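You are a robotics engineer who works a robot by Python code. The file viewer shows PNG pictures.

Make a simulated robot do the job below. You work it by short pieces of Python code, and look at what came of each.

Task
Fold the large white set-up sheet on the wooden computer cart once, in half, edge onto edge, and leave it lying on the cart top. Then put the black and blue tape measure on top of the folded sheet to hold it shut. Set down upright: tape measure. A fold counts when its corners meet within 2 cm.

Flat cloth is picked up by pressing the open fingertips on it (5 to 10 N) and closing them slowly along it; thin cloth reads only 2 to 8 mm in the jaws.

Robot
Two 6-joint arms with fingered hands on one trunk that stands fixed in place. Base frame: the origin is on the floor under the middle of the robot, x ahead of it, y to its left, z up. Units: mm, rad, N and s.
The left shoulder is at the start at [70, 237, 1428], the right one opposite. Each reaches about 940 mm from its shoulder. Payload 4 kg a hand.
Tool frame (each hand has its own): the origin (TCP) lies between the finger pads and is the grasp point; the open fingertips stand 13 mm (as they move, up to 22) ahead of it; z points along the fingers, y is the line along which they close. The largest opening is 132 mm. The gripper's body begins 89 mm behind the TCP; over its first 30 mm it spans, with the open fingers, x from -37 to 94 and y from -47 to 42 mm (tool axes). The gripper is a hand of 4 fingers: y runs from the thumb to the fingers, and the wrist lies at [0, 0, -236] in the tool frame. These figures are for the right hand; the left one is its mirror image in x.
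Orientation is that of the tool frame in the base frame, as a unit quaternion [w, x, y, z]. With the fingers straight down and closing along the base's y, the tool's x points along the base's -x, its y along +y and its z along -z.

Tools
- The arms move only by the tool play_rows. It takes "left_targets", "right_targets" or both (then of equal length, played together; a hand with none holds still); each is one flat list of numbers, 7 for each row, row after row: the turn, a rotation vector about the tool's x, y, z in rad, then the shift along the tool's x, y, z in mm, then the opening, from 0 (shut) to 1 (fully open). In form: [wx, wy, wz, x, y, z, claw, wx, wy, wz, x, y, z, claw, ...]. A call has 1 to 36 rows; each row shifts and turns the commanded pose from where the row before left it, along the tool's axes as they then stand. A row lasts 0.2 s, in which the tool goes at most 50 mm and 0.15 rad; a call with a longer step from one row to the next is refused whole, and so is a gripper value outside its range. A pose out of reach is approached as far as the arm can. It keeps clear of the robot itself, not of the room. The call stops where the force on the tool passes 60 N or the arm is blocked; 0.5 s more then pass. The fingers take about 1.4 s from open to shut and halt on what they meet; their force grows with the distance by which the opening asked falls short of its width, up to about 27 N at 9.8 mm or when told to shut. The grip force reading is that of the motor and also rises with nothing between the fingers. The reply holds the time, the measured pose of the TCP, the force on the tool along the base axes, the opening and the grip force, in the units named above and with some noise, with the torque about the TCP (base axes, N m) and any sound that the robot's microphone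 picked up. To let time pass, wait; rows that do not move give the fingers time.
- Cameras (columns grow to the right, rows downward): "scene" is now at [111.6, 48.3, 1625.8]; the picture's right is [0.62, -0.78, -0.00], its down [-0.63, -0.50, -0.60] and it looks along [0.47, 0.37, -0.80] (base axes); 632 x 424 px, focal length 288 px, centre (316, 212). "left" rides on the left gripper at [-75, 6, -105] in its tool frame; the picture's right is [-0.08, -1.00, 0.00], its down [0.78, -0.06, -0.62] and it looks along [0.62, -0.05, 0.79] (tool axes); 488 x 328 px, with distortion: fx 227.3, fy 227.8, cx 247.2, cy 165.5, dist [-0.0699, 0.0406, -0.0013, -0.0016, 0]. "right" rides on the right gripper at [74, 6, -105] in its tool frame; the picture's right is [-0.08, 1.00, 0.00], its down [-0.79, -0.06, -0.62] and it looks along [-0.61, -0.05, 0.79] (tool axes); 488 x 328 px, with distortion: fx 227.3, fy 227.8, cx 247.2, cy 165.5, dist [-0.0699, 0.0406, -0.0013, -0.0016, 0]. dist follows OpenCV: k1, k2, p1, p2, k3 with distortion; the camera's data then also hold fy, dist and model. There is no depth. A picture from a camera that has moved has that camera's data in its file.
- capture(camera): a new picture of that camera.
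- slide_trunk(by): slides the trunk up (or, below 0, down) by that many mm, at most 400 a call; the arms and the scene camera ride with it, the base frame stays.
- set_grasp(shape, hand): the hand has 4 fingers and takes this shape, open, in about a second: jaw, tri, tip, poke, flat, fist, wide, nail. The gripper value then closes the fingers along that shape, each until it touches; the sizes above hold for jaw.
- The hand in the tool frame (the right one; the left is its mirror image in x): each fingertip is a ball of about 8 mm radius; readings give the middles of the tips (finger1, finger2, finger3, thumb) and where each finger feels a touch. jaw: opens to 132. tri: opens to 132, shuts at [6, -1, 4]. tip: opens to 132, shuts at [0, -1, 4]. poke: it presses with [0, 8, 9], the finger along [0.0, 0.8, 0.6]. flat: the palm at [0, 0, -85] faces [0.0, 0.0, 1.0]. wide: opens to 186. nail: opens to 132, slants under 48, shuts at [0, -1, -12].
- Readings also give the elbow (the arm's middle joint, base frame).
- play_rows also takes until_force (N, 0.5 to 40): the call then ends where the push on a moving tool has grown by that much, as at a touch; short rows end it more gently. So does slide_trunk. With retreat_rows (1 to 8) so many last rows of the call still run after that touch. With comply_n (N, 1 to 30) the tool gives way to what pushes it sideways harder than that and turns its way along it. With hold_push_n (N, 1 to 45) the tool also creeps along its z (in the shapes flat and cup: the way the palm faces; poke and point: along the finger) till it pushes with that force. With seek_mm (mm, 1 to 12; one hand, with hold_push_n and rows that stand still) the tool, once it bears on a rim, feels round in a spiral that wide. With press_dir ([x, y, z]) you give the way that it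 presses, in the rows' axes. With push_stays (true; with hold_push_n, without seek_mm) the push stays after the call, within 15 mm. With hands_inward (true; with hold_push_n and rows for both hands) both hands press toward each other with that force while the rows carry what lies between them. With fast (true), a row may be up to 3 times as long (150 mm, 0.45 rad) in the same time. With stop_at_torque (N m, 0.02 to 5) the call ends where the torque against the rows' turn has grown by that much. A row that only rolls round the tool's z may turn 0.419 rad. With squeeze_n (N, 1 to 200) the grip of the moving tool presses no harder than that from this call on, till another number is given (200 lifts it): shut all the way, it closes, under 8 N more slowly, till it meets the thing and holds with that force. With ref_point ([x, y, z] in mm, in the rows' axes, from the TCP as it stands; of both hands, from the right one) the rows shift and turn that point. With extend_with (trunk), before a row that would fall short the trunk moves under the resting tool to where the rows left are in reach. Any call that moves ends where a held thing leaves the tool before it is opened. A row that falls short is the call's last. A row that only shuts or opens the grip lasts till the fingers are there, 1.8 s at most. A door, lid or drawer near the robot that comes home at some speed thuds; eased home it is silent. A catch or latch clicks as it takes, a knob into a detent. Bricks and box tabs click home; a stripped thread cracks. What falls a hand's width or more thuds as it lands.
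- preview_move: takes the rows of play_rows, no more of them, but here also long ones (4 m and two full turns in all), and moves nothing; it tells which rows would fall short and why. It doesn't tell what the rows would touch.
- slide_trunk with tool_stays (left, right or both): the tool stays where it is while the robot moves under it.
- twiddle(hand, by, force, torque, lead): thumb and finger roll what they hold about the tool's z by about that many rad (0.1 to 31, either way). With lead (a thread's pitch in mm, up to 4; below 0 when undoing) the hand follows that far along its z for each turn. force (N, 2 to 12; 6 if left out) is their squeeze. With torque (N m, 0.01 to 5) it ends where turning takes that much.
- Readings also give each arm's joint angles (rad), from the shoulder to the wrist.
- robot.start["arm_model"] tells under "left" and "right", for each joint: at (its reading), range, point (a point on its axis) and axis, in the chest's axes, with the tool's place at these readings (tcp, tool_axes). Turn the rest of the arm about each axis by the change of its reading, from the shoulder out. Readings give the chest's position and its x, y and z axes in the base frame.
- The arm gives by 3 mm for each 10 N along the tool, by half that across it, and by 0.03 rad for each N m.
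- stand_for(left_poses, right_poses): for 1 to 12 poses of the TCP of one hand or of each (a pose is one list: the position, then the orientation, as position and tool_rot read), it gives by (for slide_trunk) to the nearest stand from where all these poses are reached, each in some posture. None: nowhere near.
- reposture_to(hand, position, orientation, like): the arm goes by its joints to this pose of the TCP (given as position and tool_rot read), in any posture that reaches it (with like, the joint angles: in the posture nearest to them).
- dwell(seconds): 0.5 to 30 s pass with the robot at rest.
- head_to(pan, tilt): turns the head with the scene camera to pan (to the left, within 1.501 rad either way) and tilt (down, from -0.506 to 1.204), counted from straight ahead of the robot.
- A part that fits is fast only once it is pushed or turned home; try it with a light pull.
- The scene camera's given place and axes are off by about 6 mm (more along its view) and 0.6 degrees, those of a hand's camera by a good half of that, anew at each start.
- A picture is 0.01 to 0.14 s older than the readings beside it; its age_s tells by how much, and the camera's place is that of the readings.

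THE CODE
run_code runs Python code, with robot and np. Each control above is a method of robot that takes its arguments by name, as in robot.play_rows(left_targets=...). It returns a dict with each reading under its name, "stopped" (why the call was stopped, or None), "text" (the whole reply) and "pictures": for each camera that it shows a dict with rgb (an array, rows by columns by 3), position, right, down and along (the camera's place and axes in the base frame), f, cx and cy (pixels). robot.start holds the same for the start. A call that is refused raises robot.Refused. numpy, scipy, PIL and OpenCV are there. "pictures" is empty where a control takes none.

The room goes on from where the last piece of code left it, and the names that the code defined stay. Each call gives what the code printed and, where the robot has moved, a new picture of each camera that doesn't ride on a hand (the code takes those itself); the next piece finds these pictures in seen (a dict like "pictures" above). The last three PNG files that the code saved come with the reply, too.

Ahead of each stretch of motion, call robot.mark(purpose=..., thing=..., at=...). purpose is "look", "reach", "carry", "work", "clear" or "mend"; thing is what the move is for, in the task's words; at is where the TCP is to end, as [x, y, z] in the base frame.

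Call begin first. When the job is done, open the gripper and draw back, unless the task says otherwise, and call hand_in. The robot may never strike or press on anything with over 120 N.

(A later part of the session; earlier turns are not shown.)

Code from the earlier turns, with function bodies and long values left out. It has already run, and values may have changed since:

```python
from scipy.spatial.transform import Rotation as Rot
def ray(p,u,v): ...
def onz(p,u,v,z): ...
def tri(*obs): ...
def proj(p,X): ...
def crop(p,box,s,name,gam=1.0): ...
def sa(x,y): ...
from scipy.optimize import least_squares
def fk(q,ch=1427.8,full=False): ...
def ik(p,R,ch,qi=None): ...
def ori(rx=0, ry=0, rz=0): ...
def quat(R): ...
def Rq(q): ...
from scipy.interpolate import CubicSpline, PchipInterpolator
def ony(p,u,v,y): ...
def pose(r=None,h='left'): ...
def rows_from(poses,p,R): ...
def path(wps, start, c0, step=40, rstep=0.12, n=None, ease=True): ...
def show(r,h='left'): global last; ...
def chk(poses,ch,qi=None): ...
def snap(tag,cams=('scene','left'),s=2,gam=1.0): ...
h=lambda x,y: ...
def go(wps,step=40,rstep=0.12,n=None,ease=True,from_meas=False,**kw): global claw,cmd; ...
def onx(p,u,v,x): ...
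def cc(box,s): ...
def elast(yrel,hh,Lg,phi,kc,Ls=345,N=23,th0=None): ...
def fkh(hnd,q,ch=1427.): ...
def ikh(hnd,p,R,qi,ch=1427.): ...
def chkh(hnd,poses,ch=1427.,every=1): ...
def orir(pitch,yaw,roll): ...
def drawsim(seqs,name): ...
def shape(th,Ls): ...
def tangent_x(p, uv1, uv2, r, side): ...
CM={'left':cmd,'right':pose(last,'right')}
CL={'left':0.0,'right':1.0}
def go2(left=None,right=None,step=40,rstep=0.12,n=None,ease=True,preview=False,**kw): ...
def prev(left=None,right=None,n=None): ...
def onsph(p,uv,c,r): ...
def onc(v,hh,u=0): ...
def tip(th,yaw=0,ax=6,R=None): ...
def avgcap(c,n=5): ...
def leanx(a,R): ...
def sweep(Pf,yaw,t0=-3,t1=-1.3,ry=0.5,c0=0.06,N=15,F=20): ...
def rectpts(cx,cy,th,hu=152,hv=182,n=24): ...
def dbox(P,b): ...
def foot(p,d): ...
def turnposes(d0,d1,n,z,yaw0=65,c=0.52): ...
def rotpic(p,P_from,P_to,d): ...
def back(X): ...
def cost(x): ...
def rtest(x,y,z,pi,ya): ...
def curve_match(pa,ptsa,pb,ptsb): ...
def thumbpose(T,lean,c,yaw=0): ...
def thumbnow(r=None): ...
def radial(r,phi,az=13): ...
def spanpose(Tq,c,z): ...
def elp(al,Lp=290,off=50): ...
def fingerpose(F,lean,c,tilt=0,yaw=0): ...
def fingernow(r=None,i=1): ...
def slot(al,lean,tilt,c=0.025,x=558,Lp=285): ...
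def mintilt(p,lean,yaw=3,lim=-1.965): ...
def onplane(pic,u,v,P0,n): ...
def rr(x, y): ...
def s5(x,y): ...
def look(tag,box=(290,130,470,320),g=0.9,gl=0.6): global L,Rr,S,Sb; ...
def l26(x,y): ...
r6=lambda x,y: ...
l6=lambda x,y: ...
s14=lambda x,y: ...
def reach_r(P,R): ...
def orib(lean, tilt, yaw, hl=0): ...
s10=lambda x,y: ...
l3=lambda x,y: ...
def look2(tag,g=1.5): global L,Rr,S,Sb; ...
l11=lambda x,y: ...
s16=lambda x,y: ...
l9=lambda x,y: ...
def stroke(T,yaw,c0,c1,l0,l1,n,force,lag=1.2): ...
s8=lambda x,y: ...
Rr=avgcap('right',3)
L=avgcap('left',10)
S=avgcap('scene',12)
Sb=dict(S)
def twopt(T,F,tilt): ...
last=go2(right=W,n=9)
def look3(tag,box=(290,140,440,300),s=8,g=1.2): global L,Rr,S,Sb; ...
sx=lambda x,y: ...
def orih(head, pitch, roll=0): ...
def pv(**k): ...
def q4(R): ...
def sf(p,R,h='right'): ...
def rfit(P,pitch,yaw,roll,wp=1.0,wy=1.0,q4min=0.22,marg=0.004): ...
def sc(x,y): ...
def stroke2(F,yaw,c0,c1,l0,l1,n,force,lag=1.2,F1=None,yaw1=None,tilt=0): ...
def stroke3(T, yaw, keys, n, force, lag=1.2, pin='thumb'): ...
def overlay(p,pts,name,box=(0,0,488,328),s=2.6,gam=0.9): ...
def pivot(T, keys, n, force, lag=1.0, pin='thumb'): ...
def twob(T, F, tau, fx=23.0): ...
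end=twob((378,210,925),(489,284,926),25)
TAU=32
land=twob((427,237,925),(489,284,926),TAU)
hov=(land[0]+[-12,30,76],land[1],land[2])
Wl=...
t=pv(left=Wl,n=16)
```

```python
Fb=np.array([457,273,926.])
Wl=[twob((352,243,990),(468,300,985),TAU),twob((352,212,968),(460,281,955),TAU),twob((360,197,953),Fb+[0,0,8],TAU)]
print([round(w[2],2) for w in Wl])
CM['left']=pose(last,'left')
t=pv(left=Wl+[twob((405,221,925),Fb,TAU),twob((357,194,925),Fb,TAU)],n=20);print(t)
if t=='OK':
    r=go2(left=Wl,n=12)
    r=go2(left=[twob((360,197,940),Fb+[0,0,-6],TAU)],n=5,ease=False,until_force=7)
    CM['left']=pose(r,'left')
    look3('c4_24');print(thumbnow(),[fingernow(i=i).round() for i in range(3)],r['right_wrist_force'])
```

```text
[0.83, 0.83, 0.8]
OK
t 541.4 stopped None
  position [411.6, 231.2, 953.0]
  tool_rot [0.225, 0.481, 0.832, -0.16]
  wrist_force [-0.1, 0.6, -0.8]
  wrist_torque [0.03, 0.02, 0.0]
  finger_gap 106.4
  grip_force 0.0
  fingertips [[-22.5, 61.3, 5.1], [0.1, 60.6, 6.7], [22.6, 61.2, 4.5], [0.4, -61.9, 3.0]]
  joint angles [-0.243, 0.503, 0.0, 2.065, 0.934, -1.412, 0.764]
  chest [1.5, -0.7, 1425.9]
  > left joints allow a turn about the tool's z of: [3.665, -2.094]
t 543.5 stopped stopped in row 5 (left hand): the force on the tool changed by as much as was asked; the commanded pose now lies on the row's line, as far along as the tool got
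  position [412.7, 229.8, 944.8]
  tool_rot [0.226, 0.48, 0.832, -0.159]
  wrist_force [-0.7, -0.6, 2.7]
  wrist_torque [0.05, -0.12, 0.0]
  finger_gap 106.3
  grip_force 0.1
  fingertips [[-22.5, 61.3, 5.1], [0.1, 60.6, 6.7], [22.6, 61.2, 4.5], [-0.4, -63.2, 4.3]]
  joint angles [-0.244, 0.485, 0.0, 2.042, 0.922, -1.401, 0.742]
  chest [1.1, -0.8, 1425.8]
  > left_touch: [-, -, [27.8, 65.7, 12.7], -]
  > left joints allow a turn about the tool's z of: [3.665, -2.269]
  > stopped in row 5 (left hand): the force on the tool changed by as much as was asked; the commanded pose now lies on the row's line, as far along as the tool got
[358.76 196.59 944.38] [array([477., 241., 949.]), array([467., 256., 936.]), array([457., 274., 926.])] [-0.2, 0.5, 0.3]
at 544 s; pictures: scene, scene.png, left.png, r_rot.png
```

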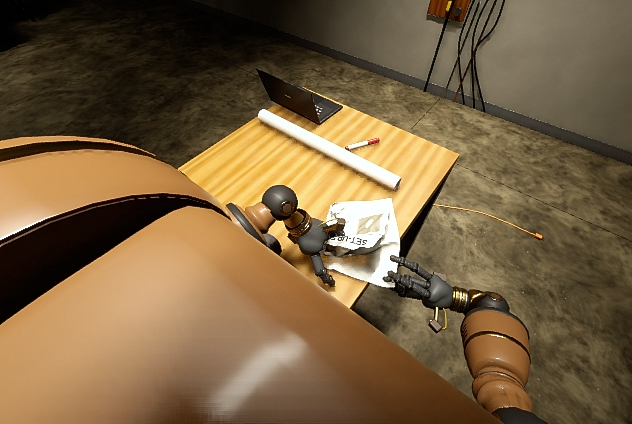

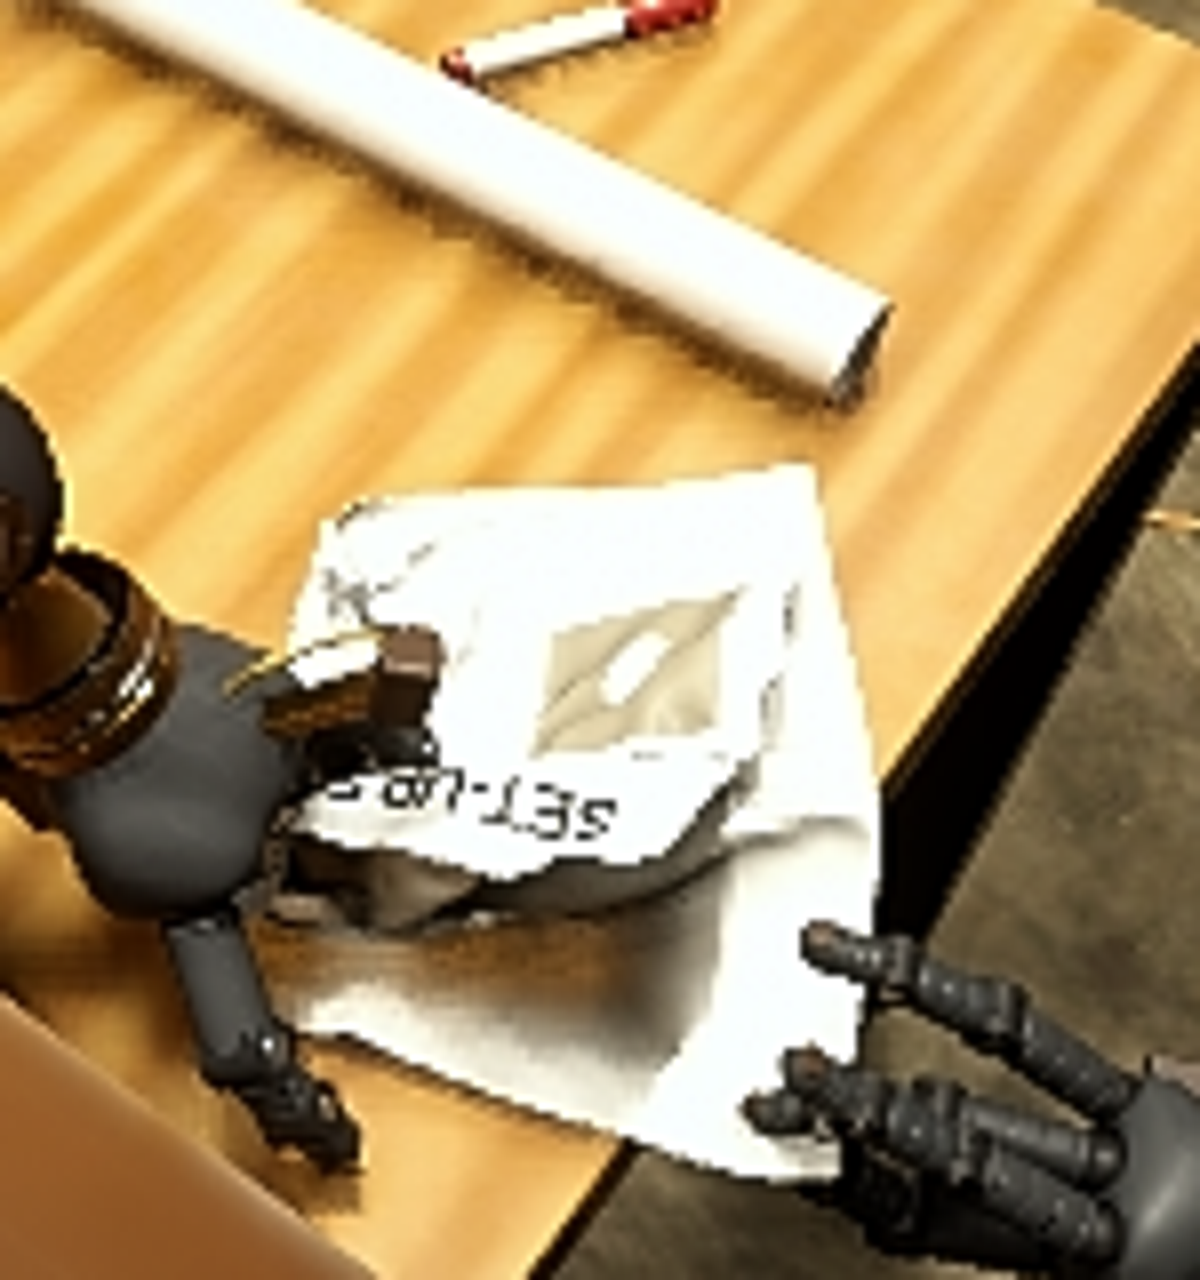

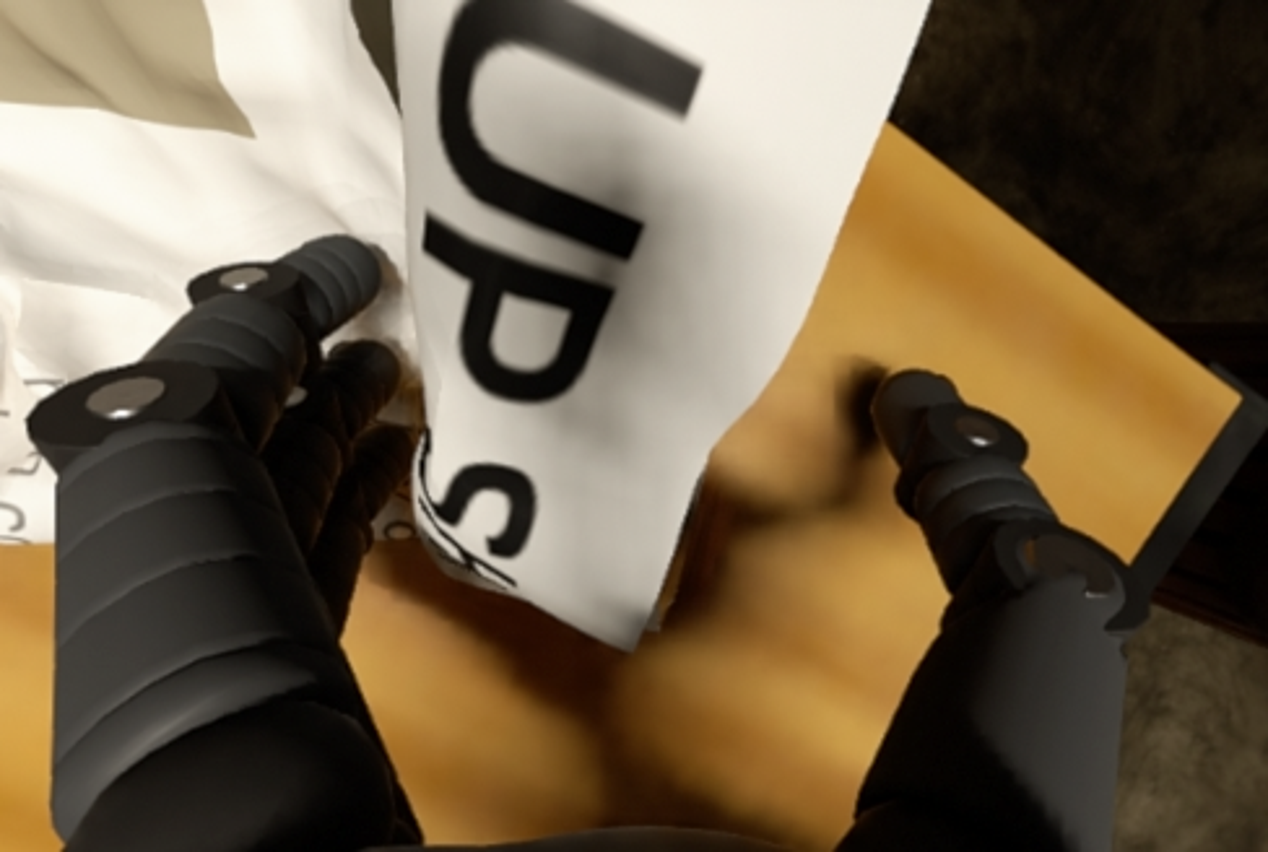

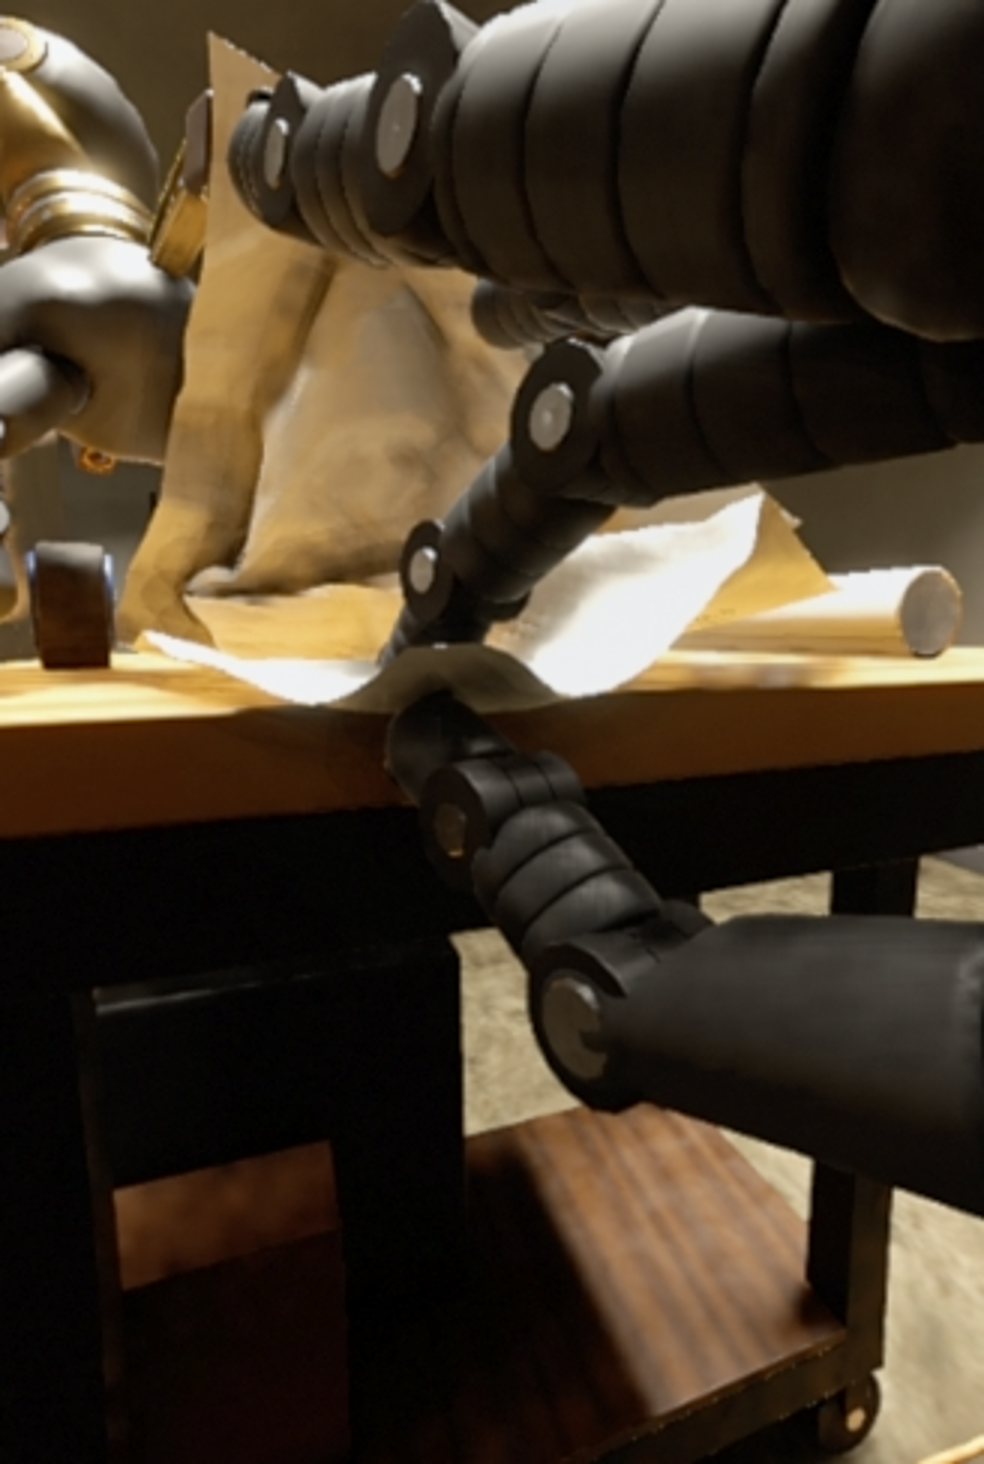

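```python
print('near edge bottom');curve_match(Sb,[sc(*p) for p in [(300,1035),(345,1035),(420,1065),(520,1110),(620,1140)]],Rr,[rr(*p) for p in [(120,625),(135,640),(150,640),(190,660),(240,685),(300,704),(350,695)]])
print('ridge');curve_match(Sb,[sc(*p) for p in [(310,925),(380,935),(480,920),(540,920)]],Rr,[rr(*p) for p in [(185,597),(250,597),(330,590),(400,587),(530,570),(600,540)]])
Sc=dict(Sb);Sc['cx']=Sb['cx']+1.0;Sc['cy']=Sb['cy']-1.5
overlay(Sc,[(thumbnow(),'red'),((405,221,920),'red'),((410,222,920),'blue'),((415,212,920),'green')],'scene.png',box=(305,220,405,295),s=13,gam=1.0)
```

```text
near edge bottom
[381. 229. 938.] 0.2 0
[392. 219. 932.] 0.1 29
[400. 194. 930.] 0.0 36
[408. 160. 928.] 0.0 42
[422. 130. 922.] 0.1 58
ridge
[411. 247. 948.] 0.2 6
[423. 227. 947.] 0.2 13
[447. 204. 948.] 0.2 27
[459. 189. 948.] 0.1 37
at 544 s; pictures: scene.png
```

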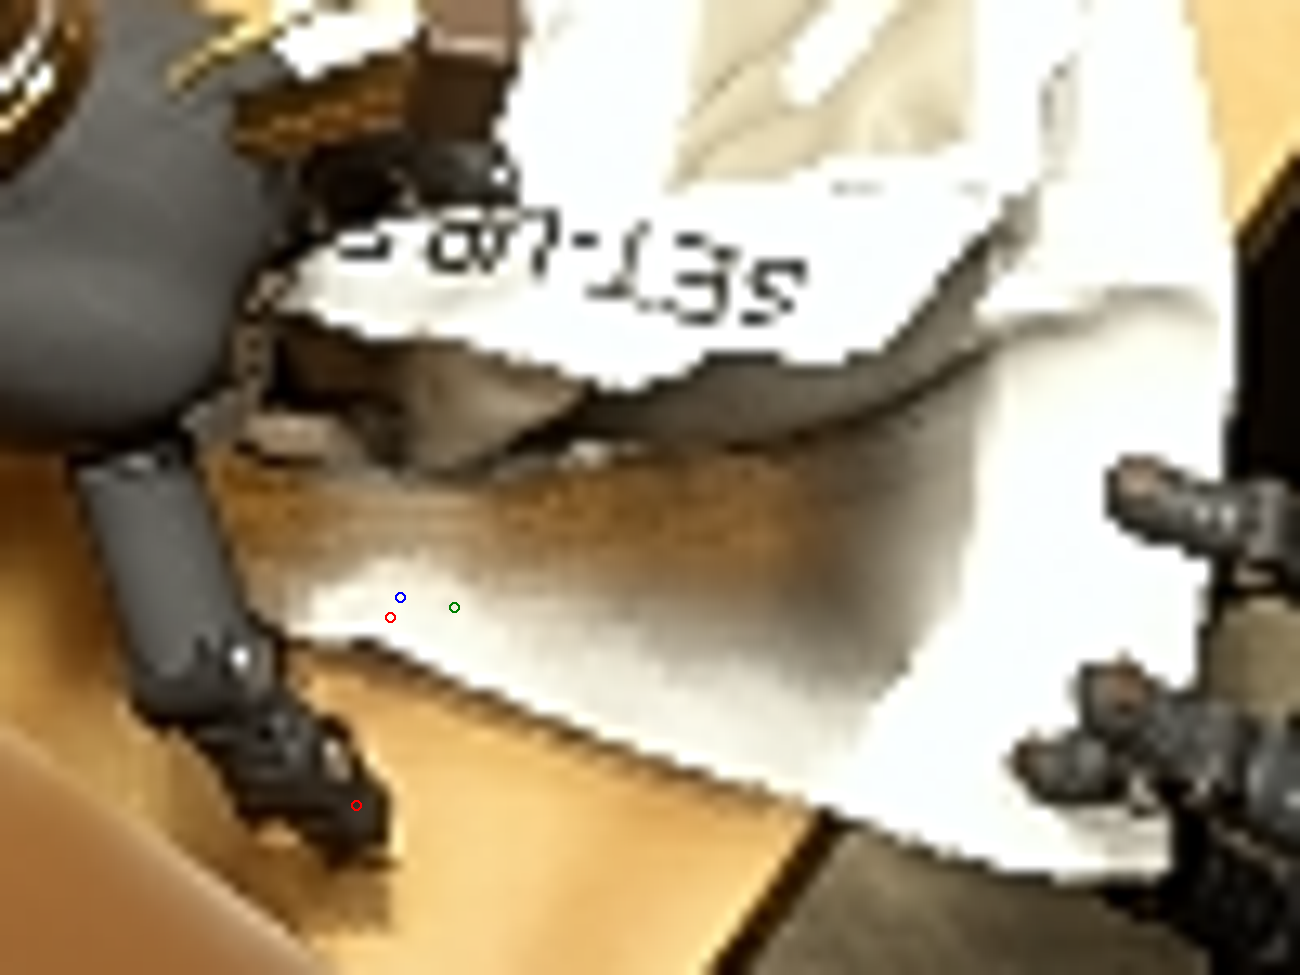

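```python
def twopath(keys,tau,n,force,lag=1.0,fx=23.0,hold=1):
    # keys: list of (T,F) evenly timed
    K=np.array([np.r_[T,F] for T,F in keys],float);f=PchipInterpolator(np.linspace(0,1,len(K)),K)
    s=np.r_[0,np.cumsum(np.r_[0.4,0.8,np.ones(n-4),0.8,0.4])];s/=s[-1]
    P=[]
    for i in range(1,n+2):
        k=f(s[min(i,n)]);kb=f(np.interp(i-lag,np.arange(n+1),s))
        w=twob(k[:3],k[3:],tau,fx);P.append((w[0],w[1],twob(kb[:3],kb[3:],tau,fx)[2]))
    c1=twob(K[-1,:3],K[-1,3:],tau,fx)[2]
    P+= [(P[-1][0],P[-1][1],c1)]*hold
    rows=rows_from(P,*CM['left'])
    t=robot.preview_move(left_targets=rows)['text']
    if 'every row is in reach' not in t: print(t[:300]);return None
    pd=P[len(P)//2][1].T@np.array([0,0,-1.])
    r=robot.play_rows(left_targets=rows,hold_push_n=force,press_dir=[float(v) for v in pd]);show(r,'left')
    CM['left']=pose(r,'left');CL['left']=c1
    return r
F0=fingernow(i=2);T0=thumbnow()
r=twopath([(T0,F0),((382,208,951),F0),((405,217,947),F0),((411,220,936),F0),((411,220,924),F0)],TAU,13,9)
look3('c4_25');print(thumbnow(),[fingernow(i=i).round() for i in range(3)],r['right_wrist_force'])
```

```text
t 547.1 stopped None
  position [433.0, 240.1, 938.8]
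  tool_rot [0.288, 0.474, 0.831, -0.049]
  wrist_force [-3.5, -1.9, 11.2]
  wrist_torque [-0.3, 0.48, -0.05]
  finger_gap 68.9
  grip_force 2.8
  fingertips [[-23.1, 42.5, 4.8], [-0.4, 41.7, 5.2], [23.3, 41.5, 4.8], [-0.2, -44.6, 3.3]]
  joint angles [-0.319, 0.415, 0.0, 2.098, 0.675, -1.215, 0.717]
  chest [-1.4, 0.0, 1427.5]
  > left_touch: [-, -, -, [6.8, -51.1, 13.1]]
  > left joints allow a turn about the tool's z of: [3.665, -2.269]
[398.13 214.42 927.63] [array([479., 244., 955.]), array([469., 261., 943.]), array([460., 279., 931.])] [-0.3, 0.8, -0.2]
at 547 s; pictures: scene, scene.png, left.png, r_rot.png
```

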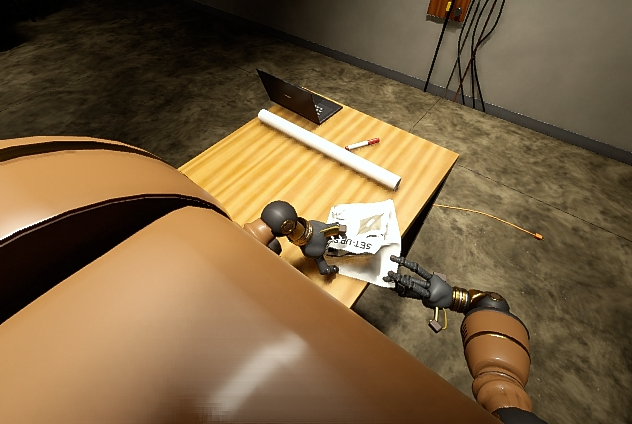

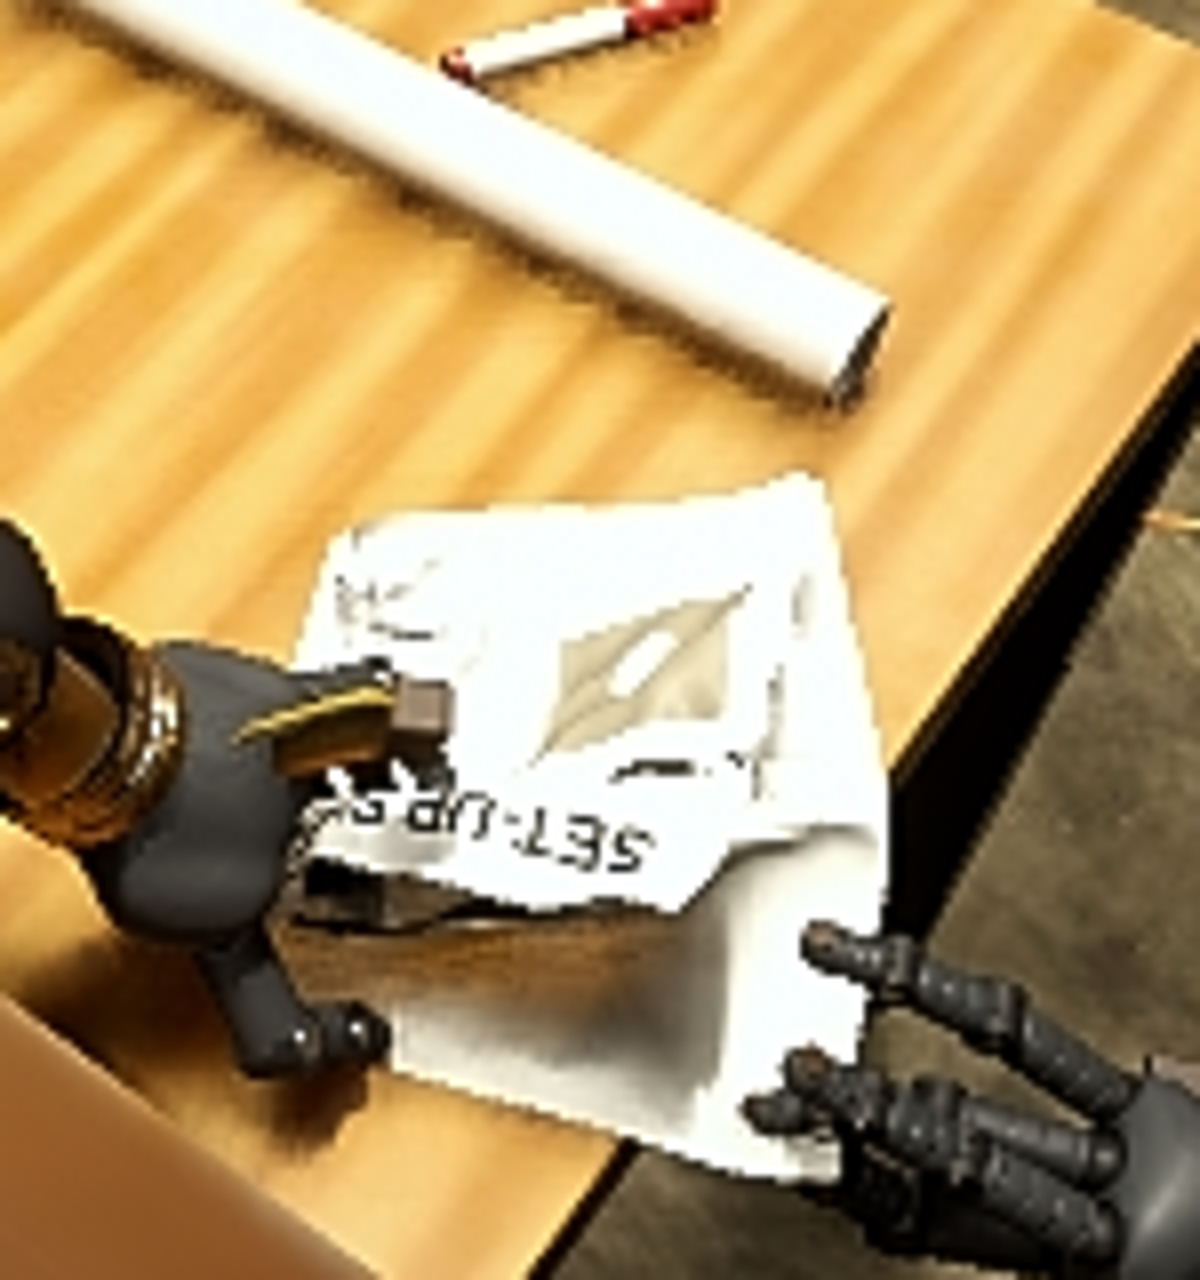

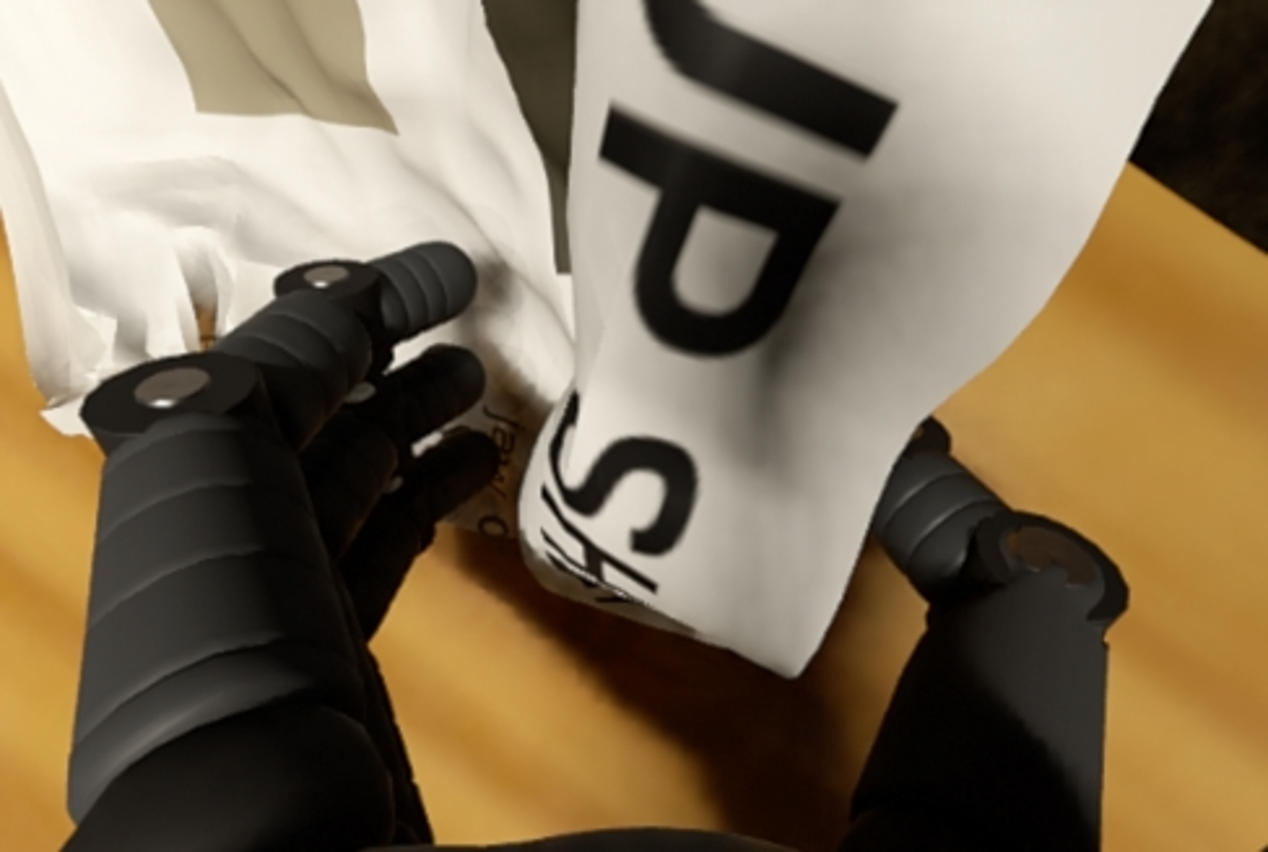

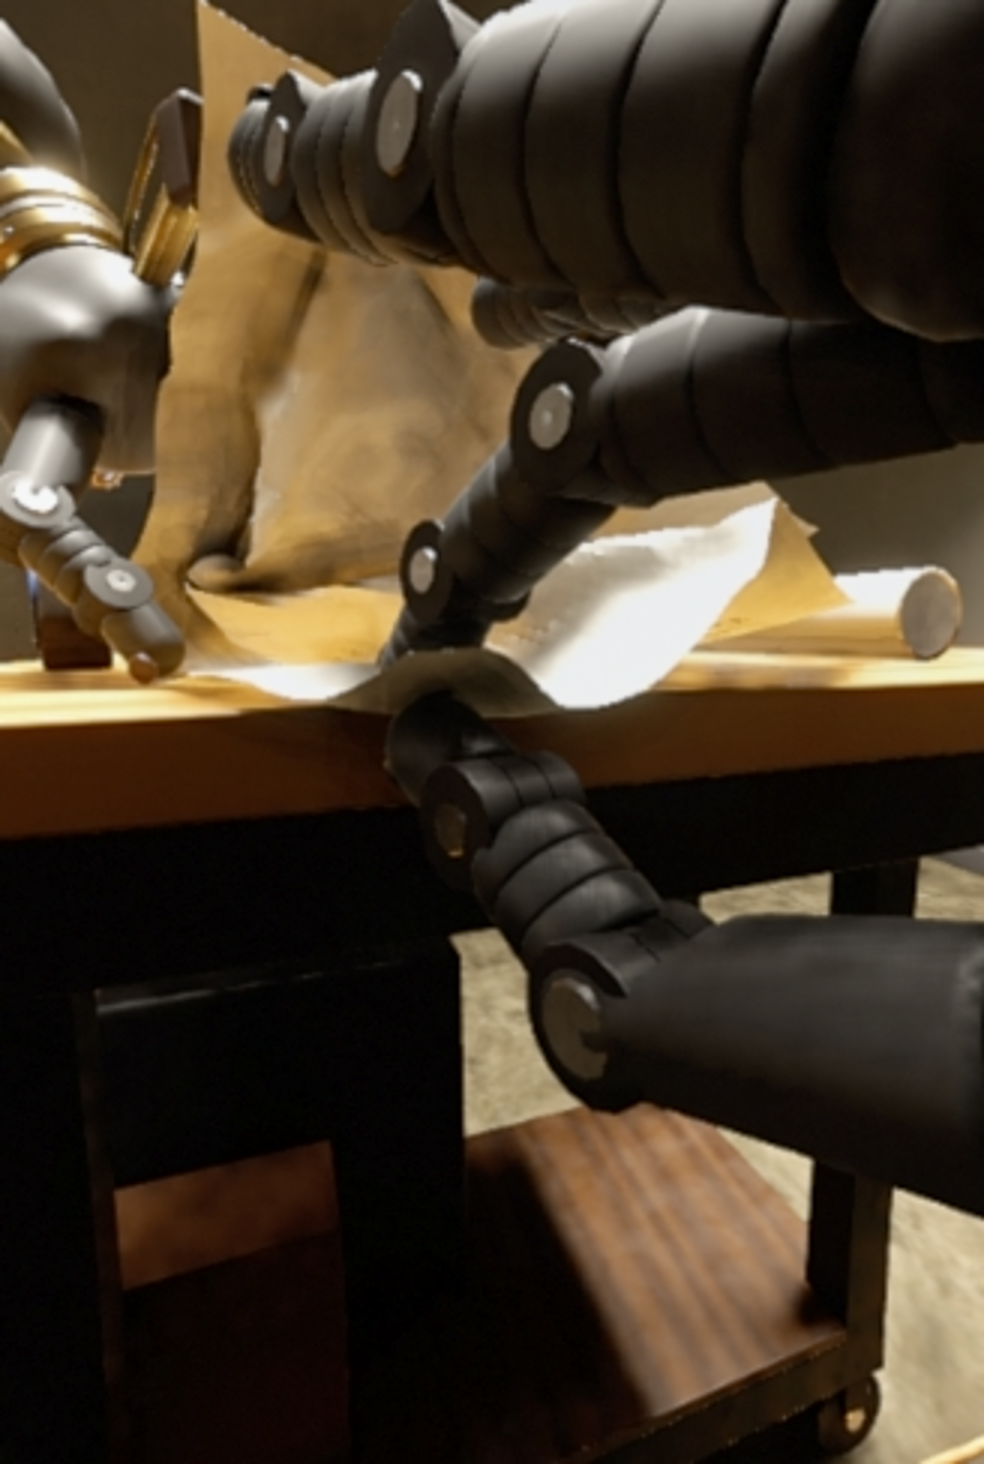

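```python
def twopath(keys,tau,n,force,lag=1.0,fx=23.0,hold=1,**kw):
    K=np.array([np.r_[T,F] for T,F in keys],float);f=PchipInterpolator(np.linspace(0,1,len(K)),K)
    s=np.r_[0,np.cumsum(np.r_[0.4,0.8,np.ones(n-4),0.8,0.4])];s/=s[-1]
    P=[]
    for i in range(1,n+2):
        k=f(s[min(i,n)]);kb=f(np.interp(i-lag,np.arange(n+1),s))
        w=twob(k[:3],k[3:],tau,fx);P.append((w[0],w[1],twob(kb[:3],kb[3:],tau,fx)[2]))
    c1=twob(K[-1,:3],K[-1,3:],tau,fx)[2]
    P+= [(P[-1][0],P[-1][1],c1)]*hold
    rows=rows_from(P,*CM['left'])
    t=robot.preview_move(left_targets=rows)['text']
    if 'every row is in reach' not in t: print(t[:300]);return None
    pd=P[len(P)//2][1].T@np.array([0,0,-1.])
    if force: kw.update(hold_push_n=force,press_dir=[float(v) for v in pd])
    r=robot.play_rows(left_targets=rows,**kw);show(r,'left')
    CM['left']=pose(r,'left');CL['left']=c1
    return r
F1=np.array([458,275,926.]);T0=thumbnow()
r=twopath([(T0,fingernow(i=2)),(T0+[1,0,13],F1),((412,222,944),F1)],TAU,7,None,squeeze_n=15,hold=1)
print(thumbnow(),[fingernow(i=i).round() for i in range(3)])
if r is not None and r['left_finger_gap']<58:
    r=twopath([((412,222,944),F1),((413,222,936),F1),((413,222,928),F1)],TAU,5,10)
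look3('c4_26');print(thumbnow(),[fingernow(i=i).round() for i in range(3)],r['right_wrist_force'])
```

```text
t 550.6 stopped None
  position [442.5, 244.3, 942.5]
  tool_rot [0.23, 0.45, 0.851, -0.148]
  wrist_force [-0.1, 0.8, 7.2]
  wrist_torque [0.22, -0.08, 0.0]
  finger_gap 50.3
  grip_force 0.1
  fingertips [[-23.3, 32.6, 4.9], [-0.3, 33.5, 5.8], [23.0, 33.1, 4.6], [-0.3, -34.8, 3.7]]
  joint angles [-0.175, 0.475, 0.0, 1.976, 0.895, -1.396, 0.785]
  chest [0.3, -0.1, 1427.1]
  > left_touch: [-, -, [28.5, 33.4, 14.0], -]
  > left joints allow a turn about the tool's z of: [3.665, -2.094]
[414.62 223.19 941.07] [array([482., 244., 949.]), array([472., 260., 936.]), array([460., 276., 925.])]
t 552.2 stopped None
  position [439.7, 241.5, 936.9]
  tool_rot [0.279, 0.473, 0.834, -0.059]
  wrist_force [-1.1, 1.5, 9.8]
  wrist_torque [0.32, -0.18, 0.0]
  finger_gap 43.9
  grip_force 0.4
  fingertips [[-22.8, 29.9, 5.1], [-0.1, 28.8, 4.5], [23.4, 31.8, 4.5], [-0.2, -30.3, 3.3]]
  joint angles [-0.29, 0.419, 0.0, 2.07, 0.7, -1.239, 0.712]
  chest [0.3, -0.1, 1427.2]
  > left_touch: [-, -, [28.1, 31.9, 13.9], -]
  > left joints allow a turn about the tool's z of: [3.665, -2.269]
[416.24 223.61 929.23] [array([475., 239., 949.]), array([465., 256., 938.]), array([458., 275., 926.])] [0.8, 1.0, -0.4]
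at 552 s; pictures: scene, scene.png, left.png, r_rot.png
```

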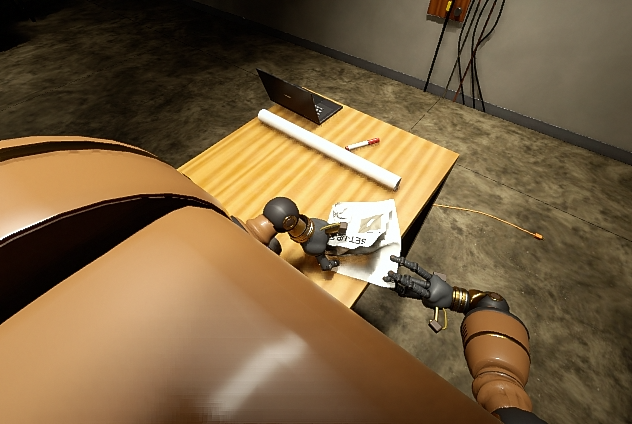

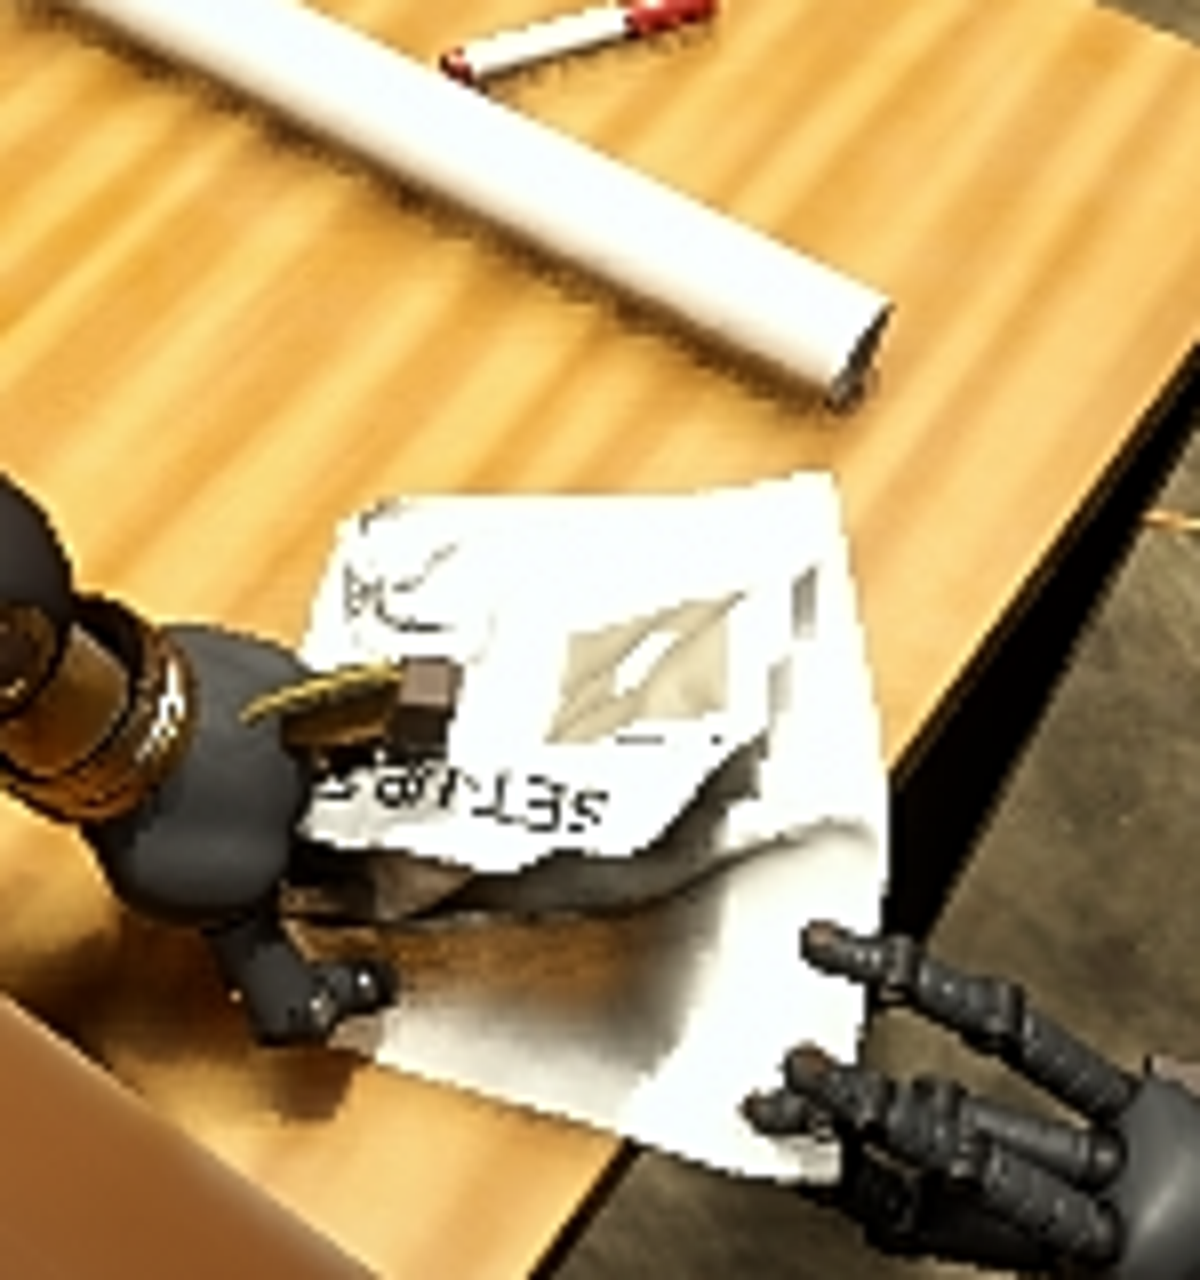

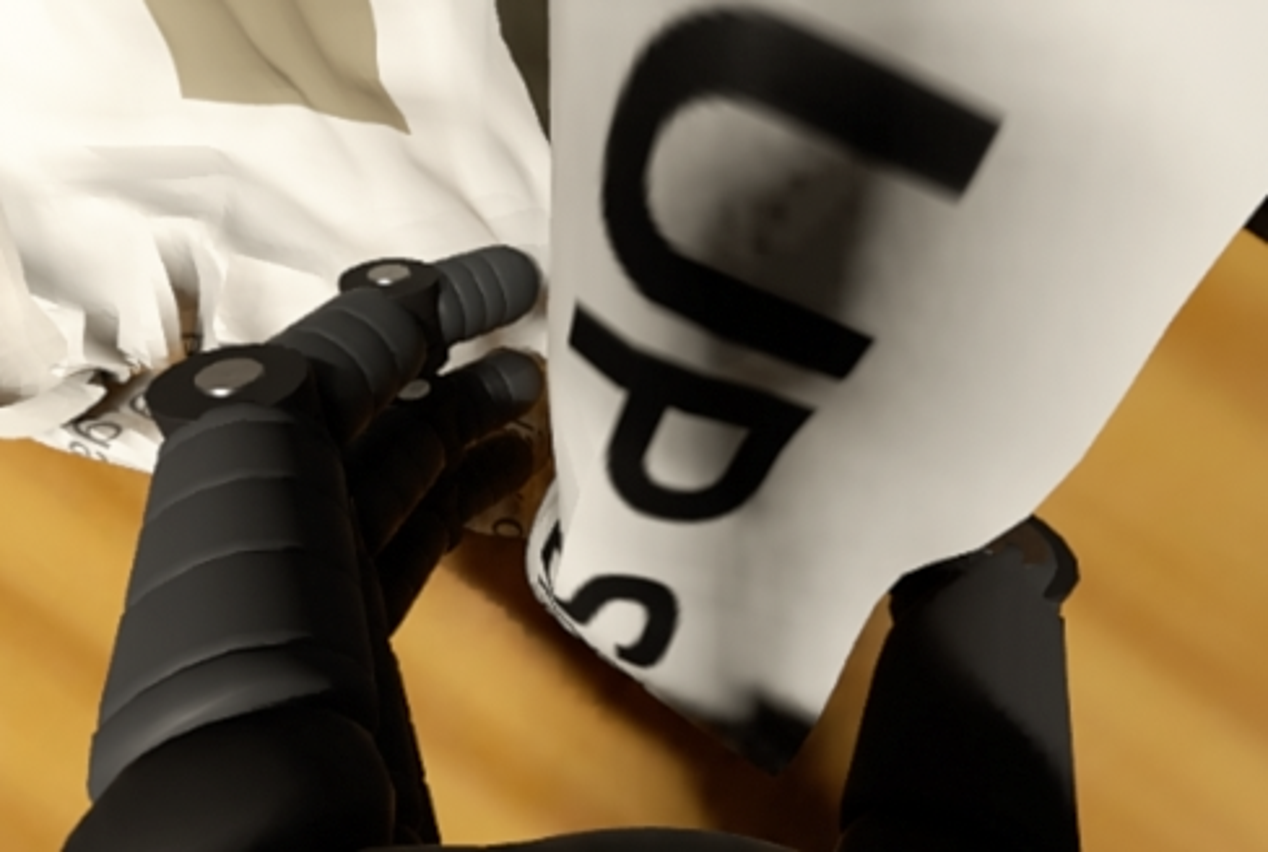

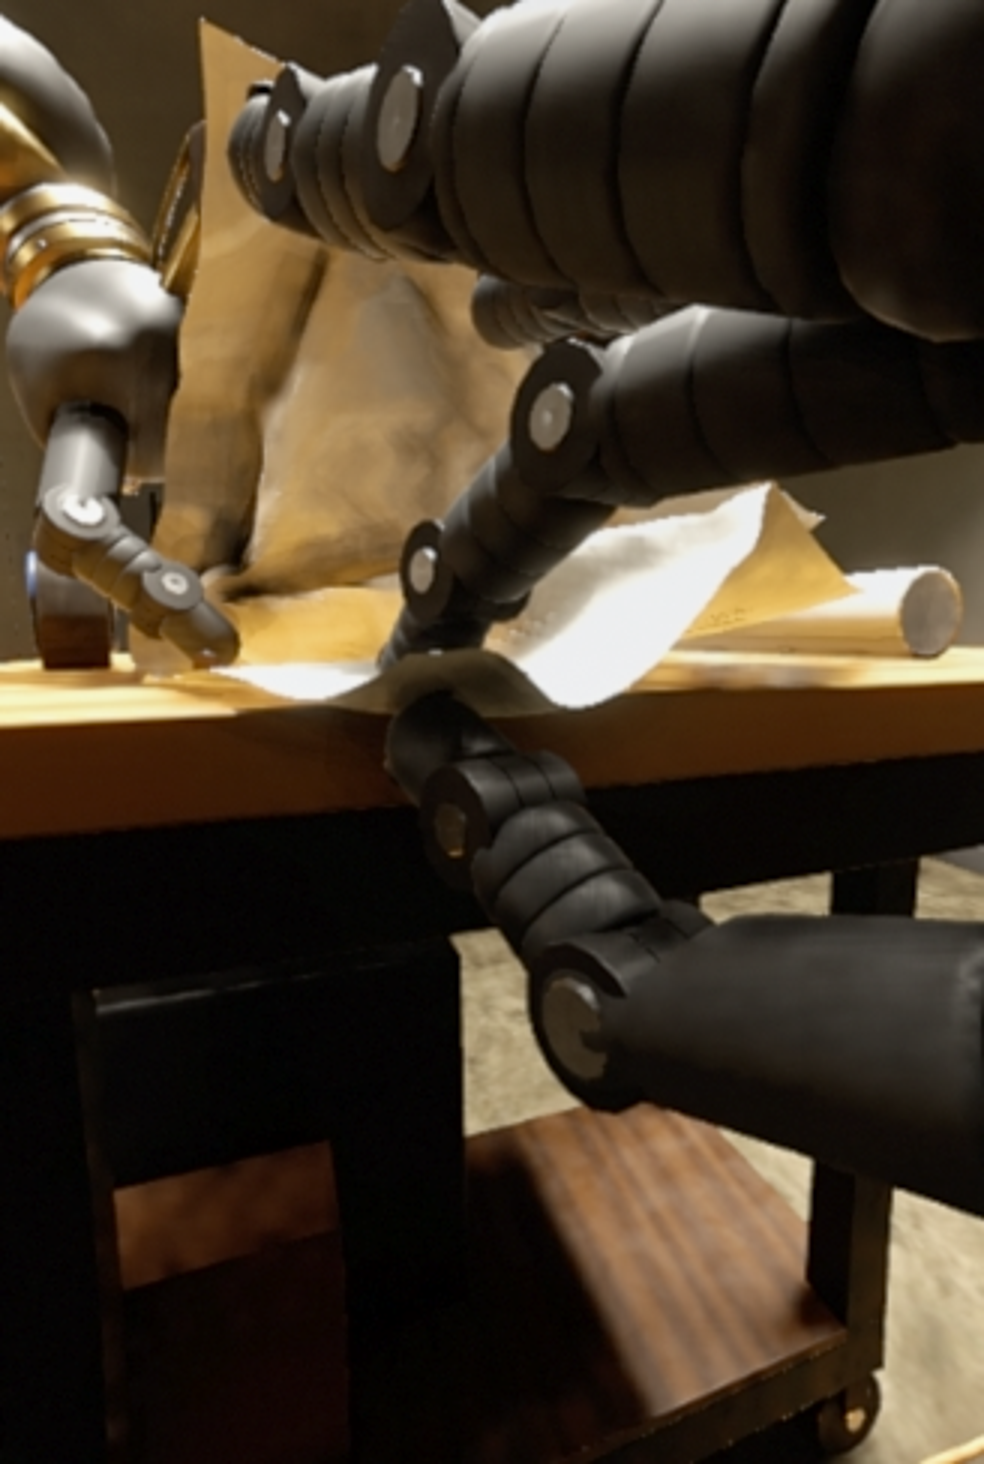

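```python
F1=fingernow(i=2);T0=thumbnow();U=np.array([0.867,0.499,0])
robot.mark(purpose='work',thing='set-up sheet',at=[418,230,937])
T1=np.array([414,222,F1[2]+0.3])
r=twopath([(T0,F1),(T1,F1),(T1-14*U,F1),(T1-30*U+[0,0,-0.6],F1)],TAU,9,18)
look3('c4_27');print(thumbnow(),[fingernow(i=i).round() for i in range(3)],r['right_wrist_force'])
```

```text
t 554.9 stopped None
  position [427.6, 234.1, 934.7]
  tool_rot [0.269, 0.472, 0.835, -0.085]
  wrist_force [-1.7, 0.5, 19.3]
  wrist_torque [-0.32, 0.56, -0.06]
  finger_gap 80.2
  grip_force 10.7
  fingertips [[-23.1, 44.7, 5.5], [-0.9, 44.2, 4.7], [22.6, 52.3, 4.7], [0.0, -53.9, 3.5]]
  joint angles [-0.3, 0.424, 0.0, 2.075, 0.745, -1.269, 0.721]
  chest [-1.5, -0.7, 1428.2]
  > left_touch: [-, -, [28.2, 55.0, 14.3], [5.1, -61.2, 12.3]]
  > left joints allow a turn about the tool's z of: [3.665, -2.269]
[383.92 203.62 925.72] [array([476., 239., 947.]), array([467., 255., 936.]), array([464., 277., 925.])] [1.2, 0.4, -0.3]
at 556 s; pictures: scene, scene.png, left.png, r_rot.png
```

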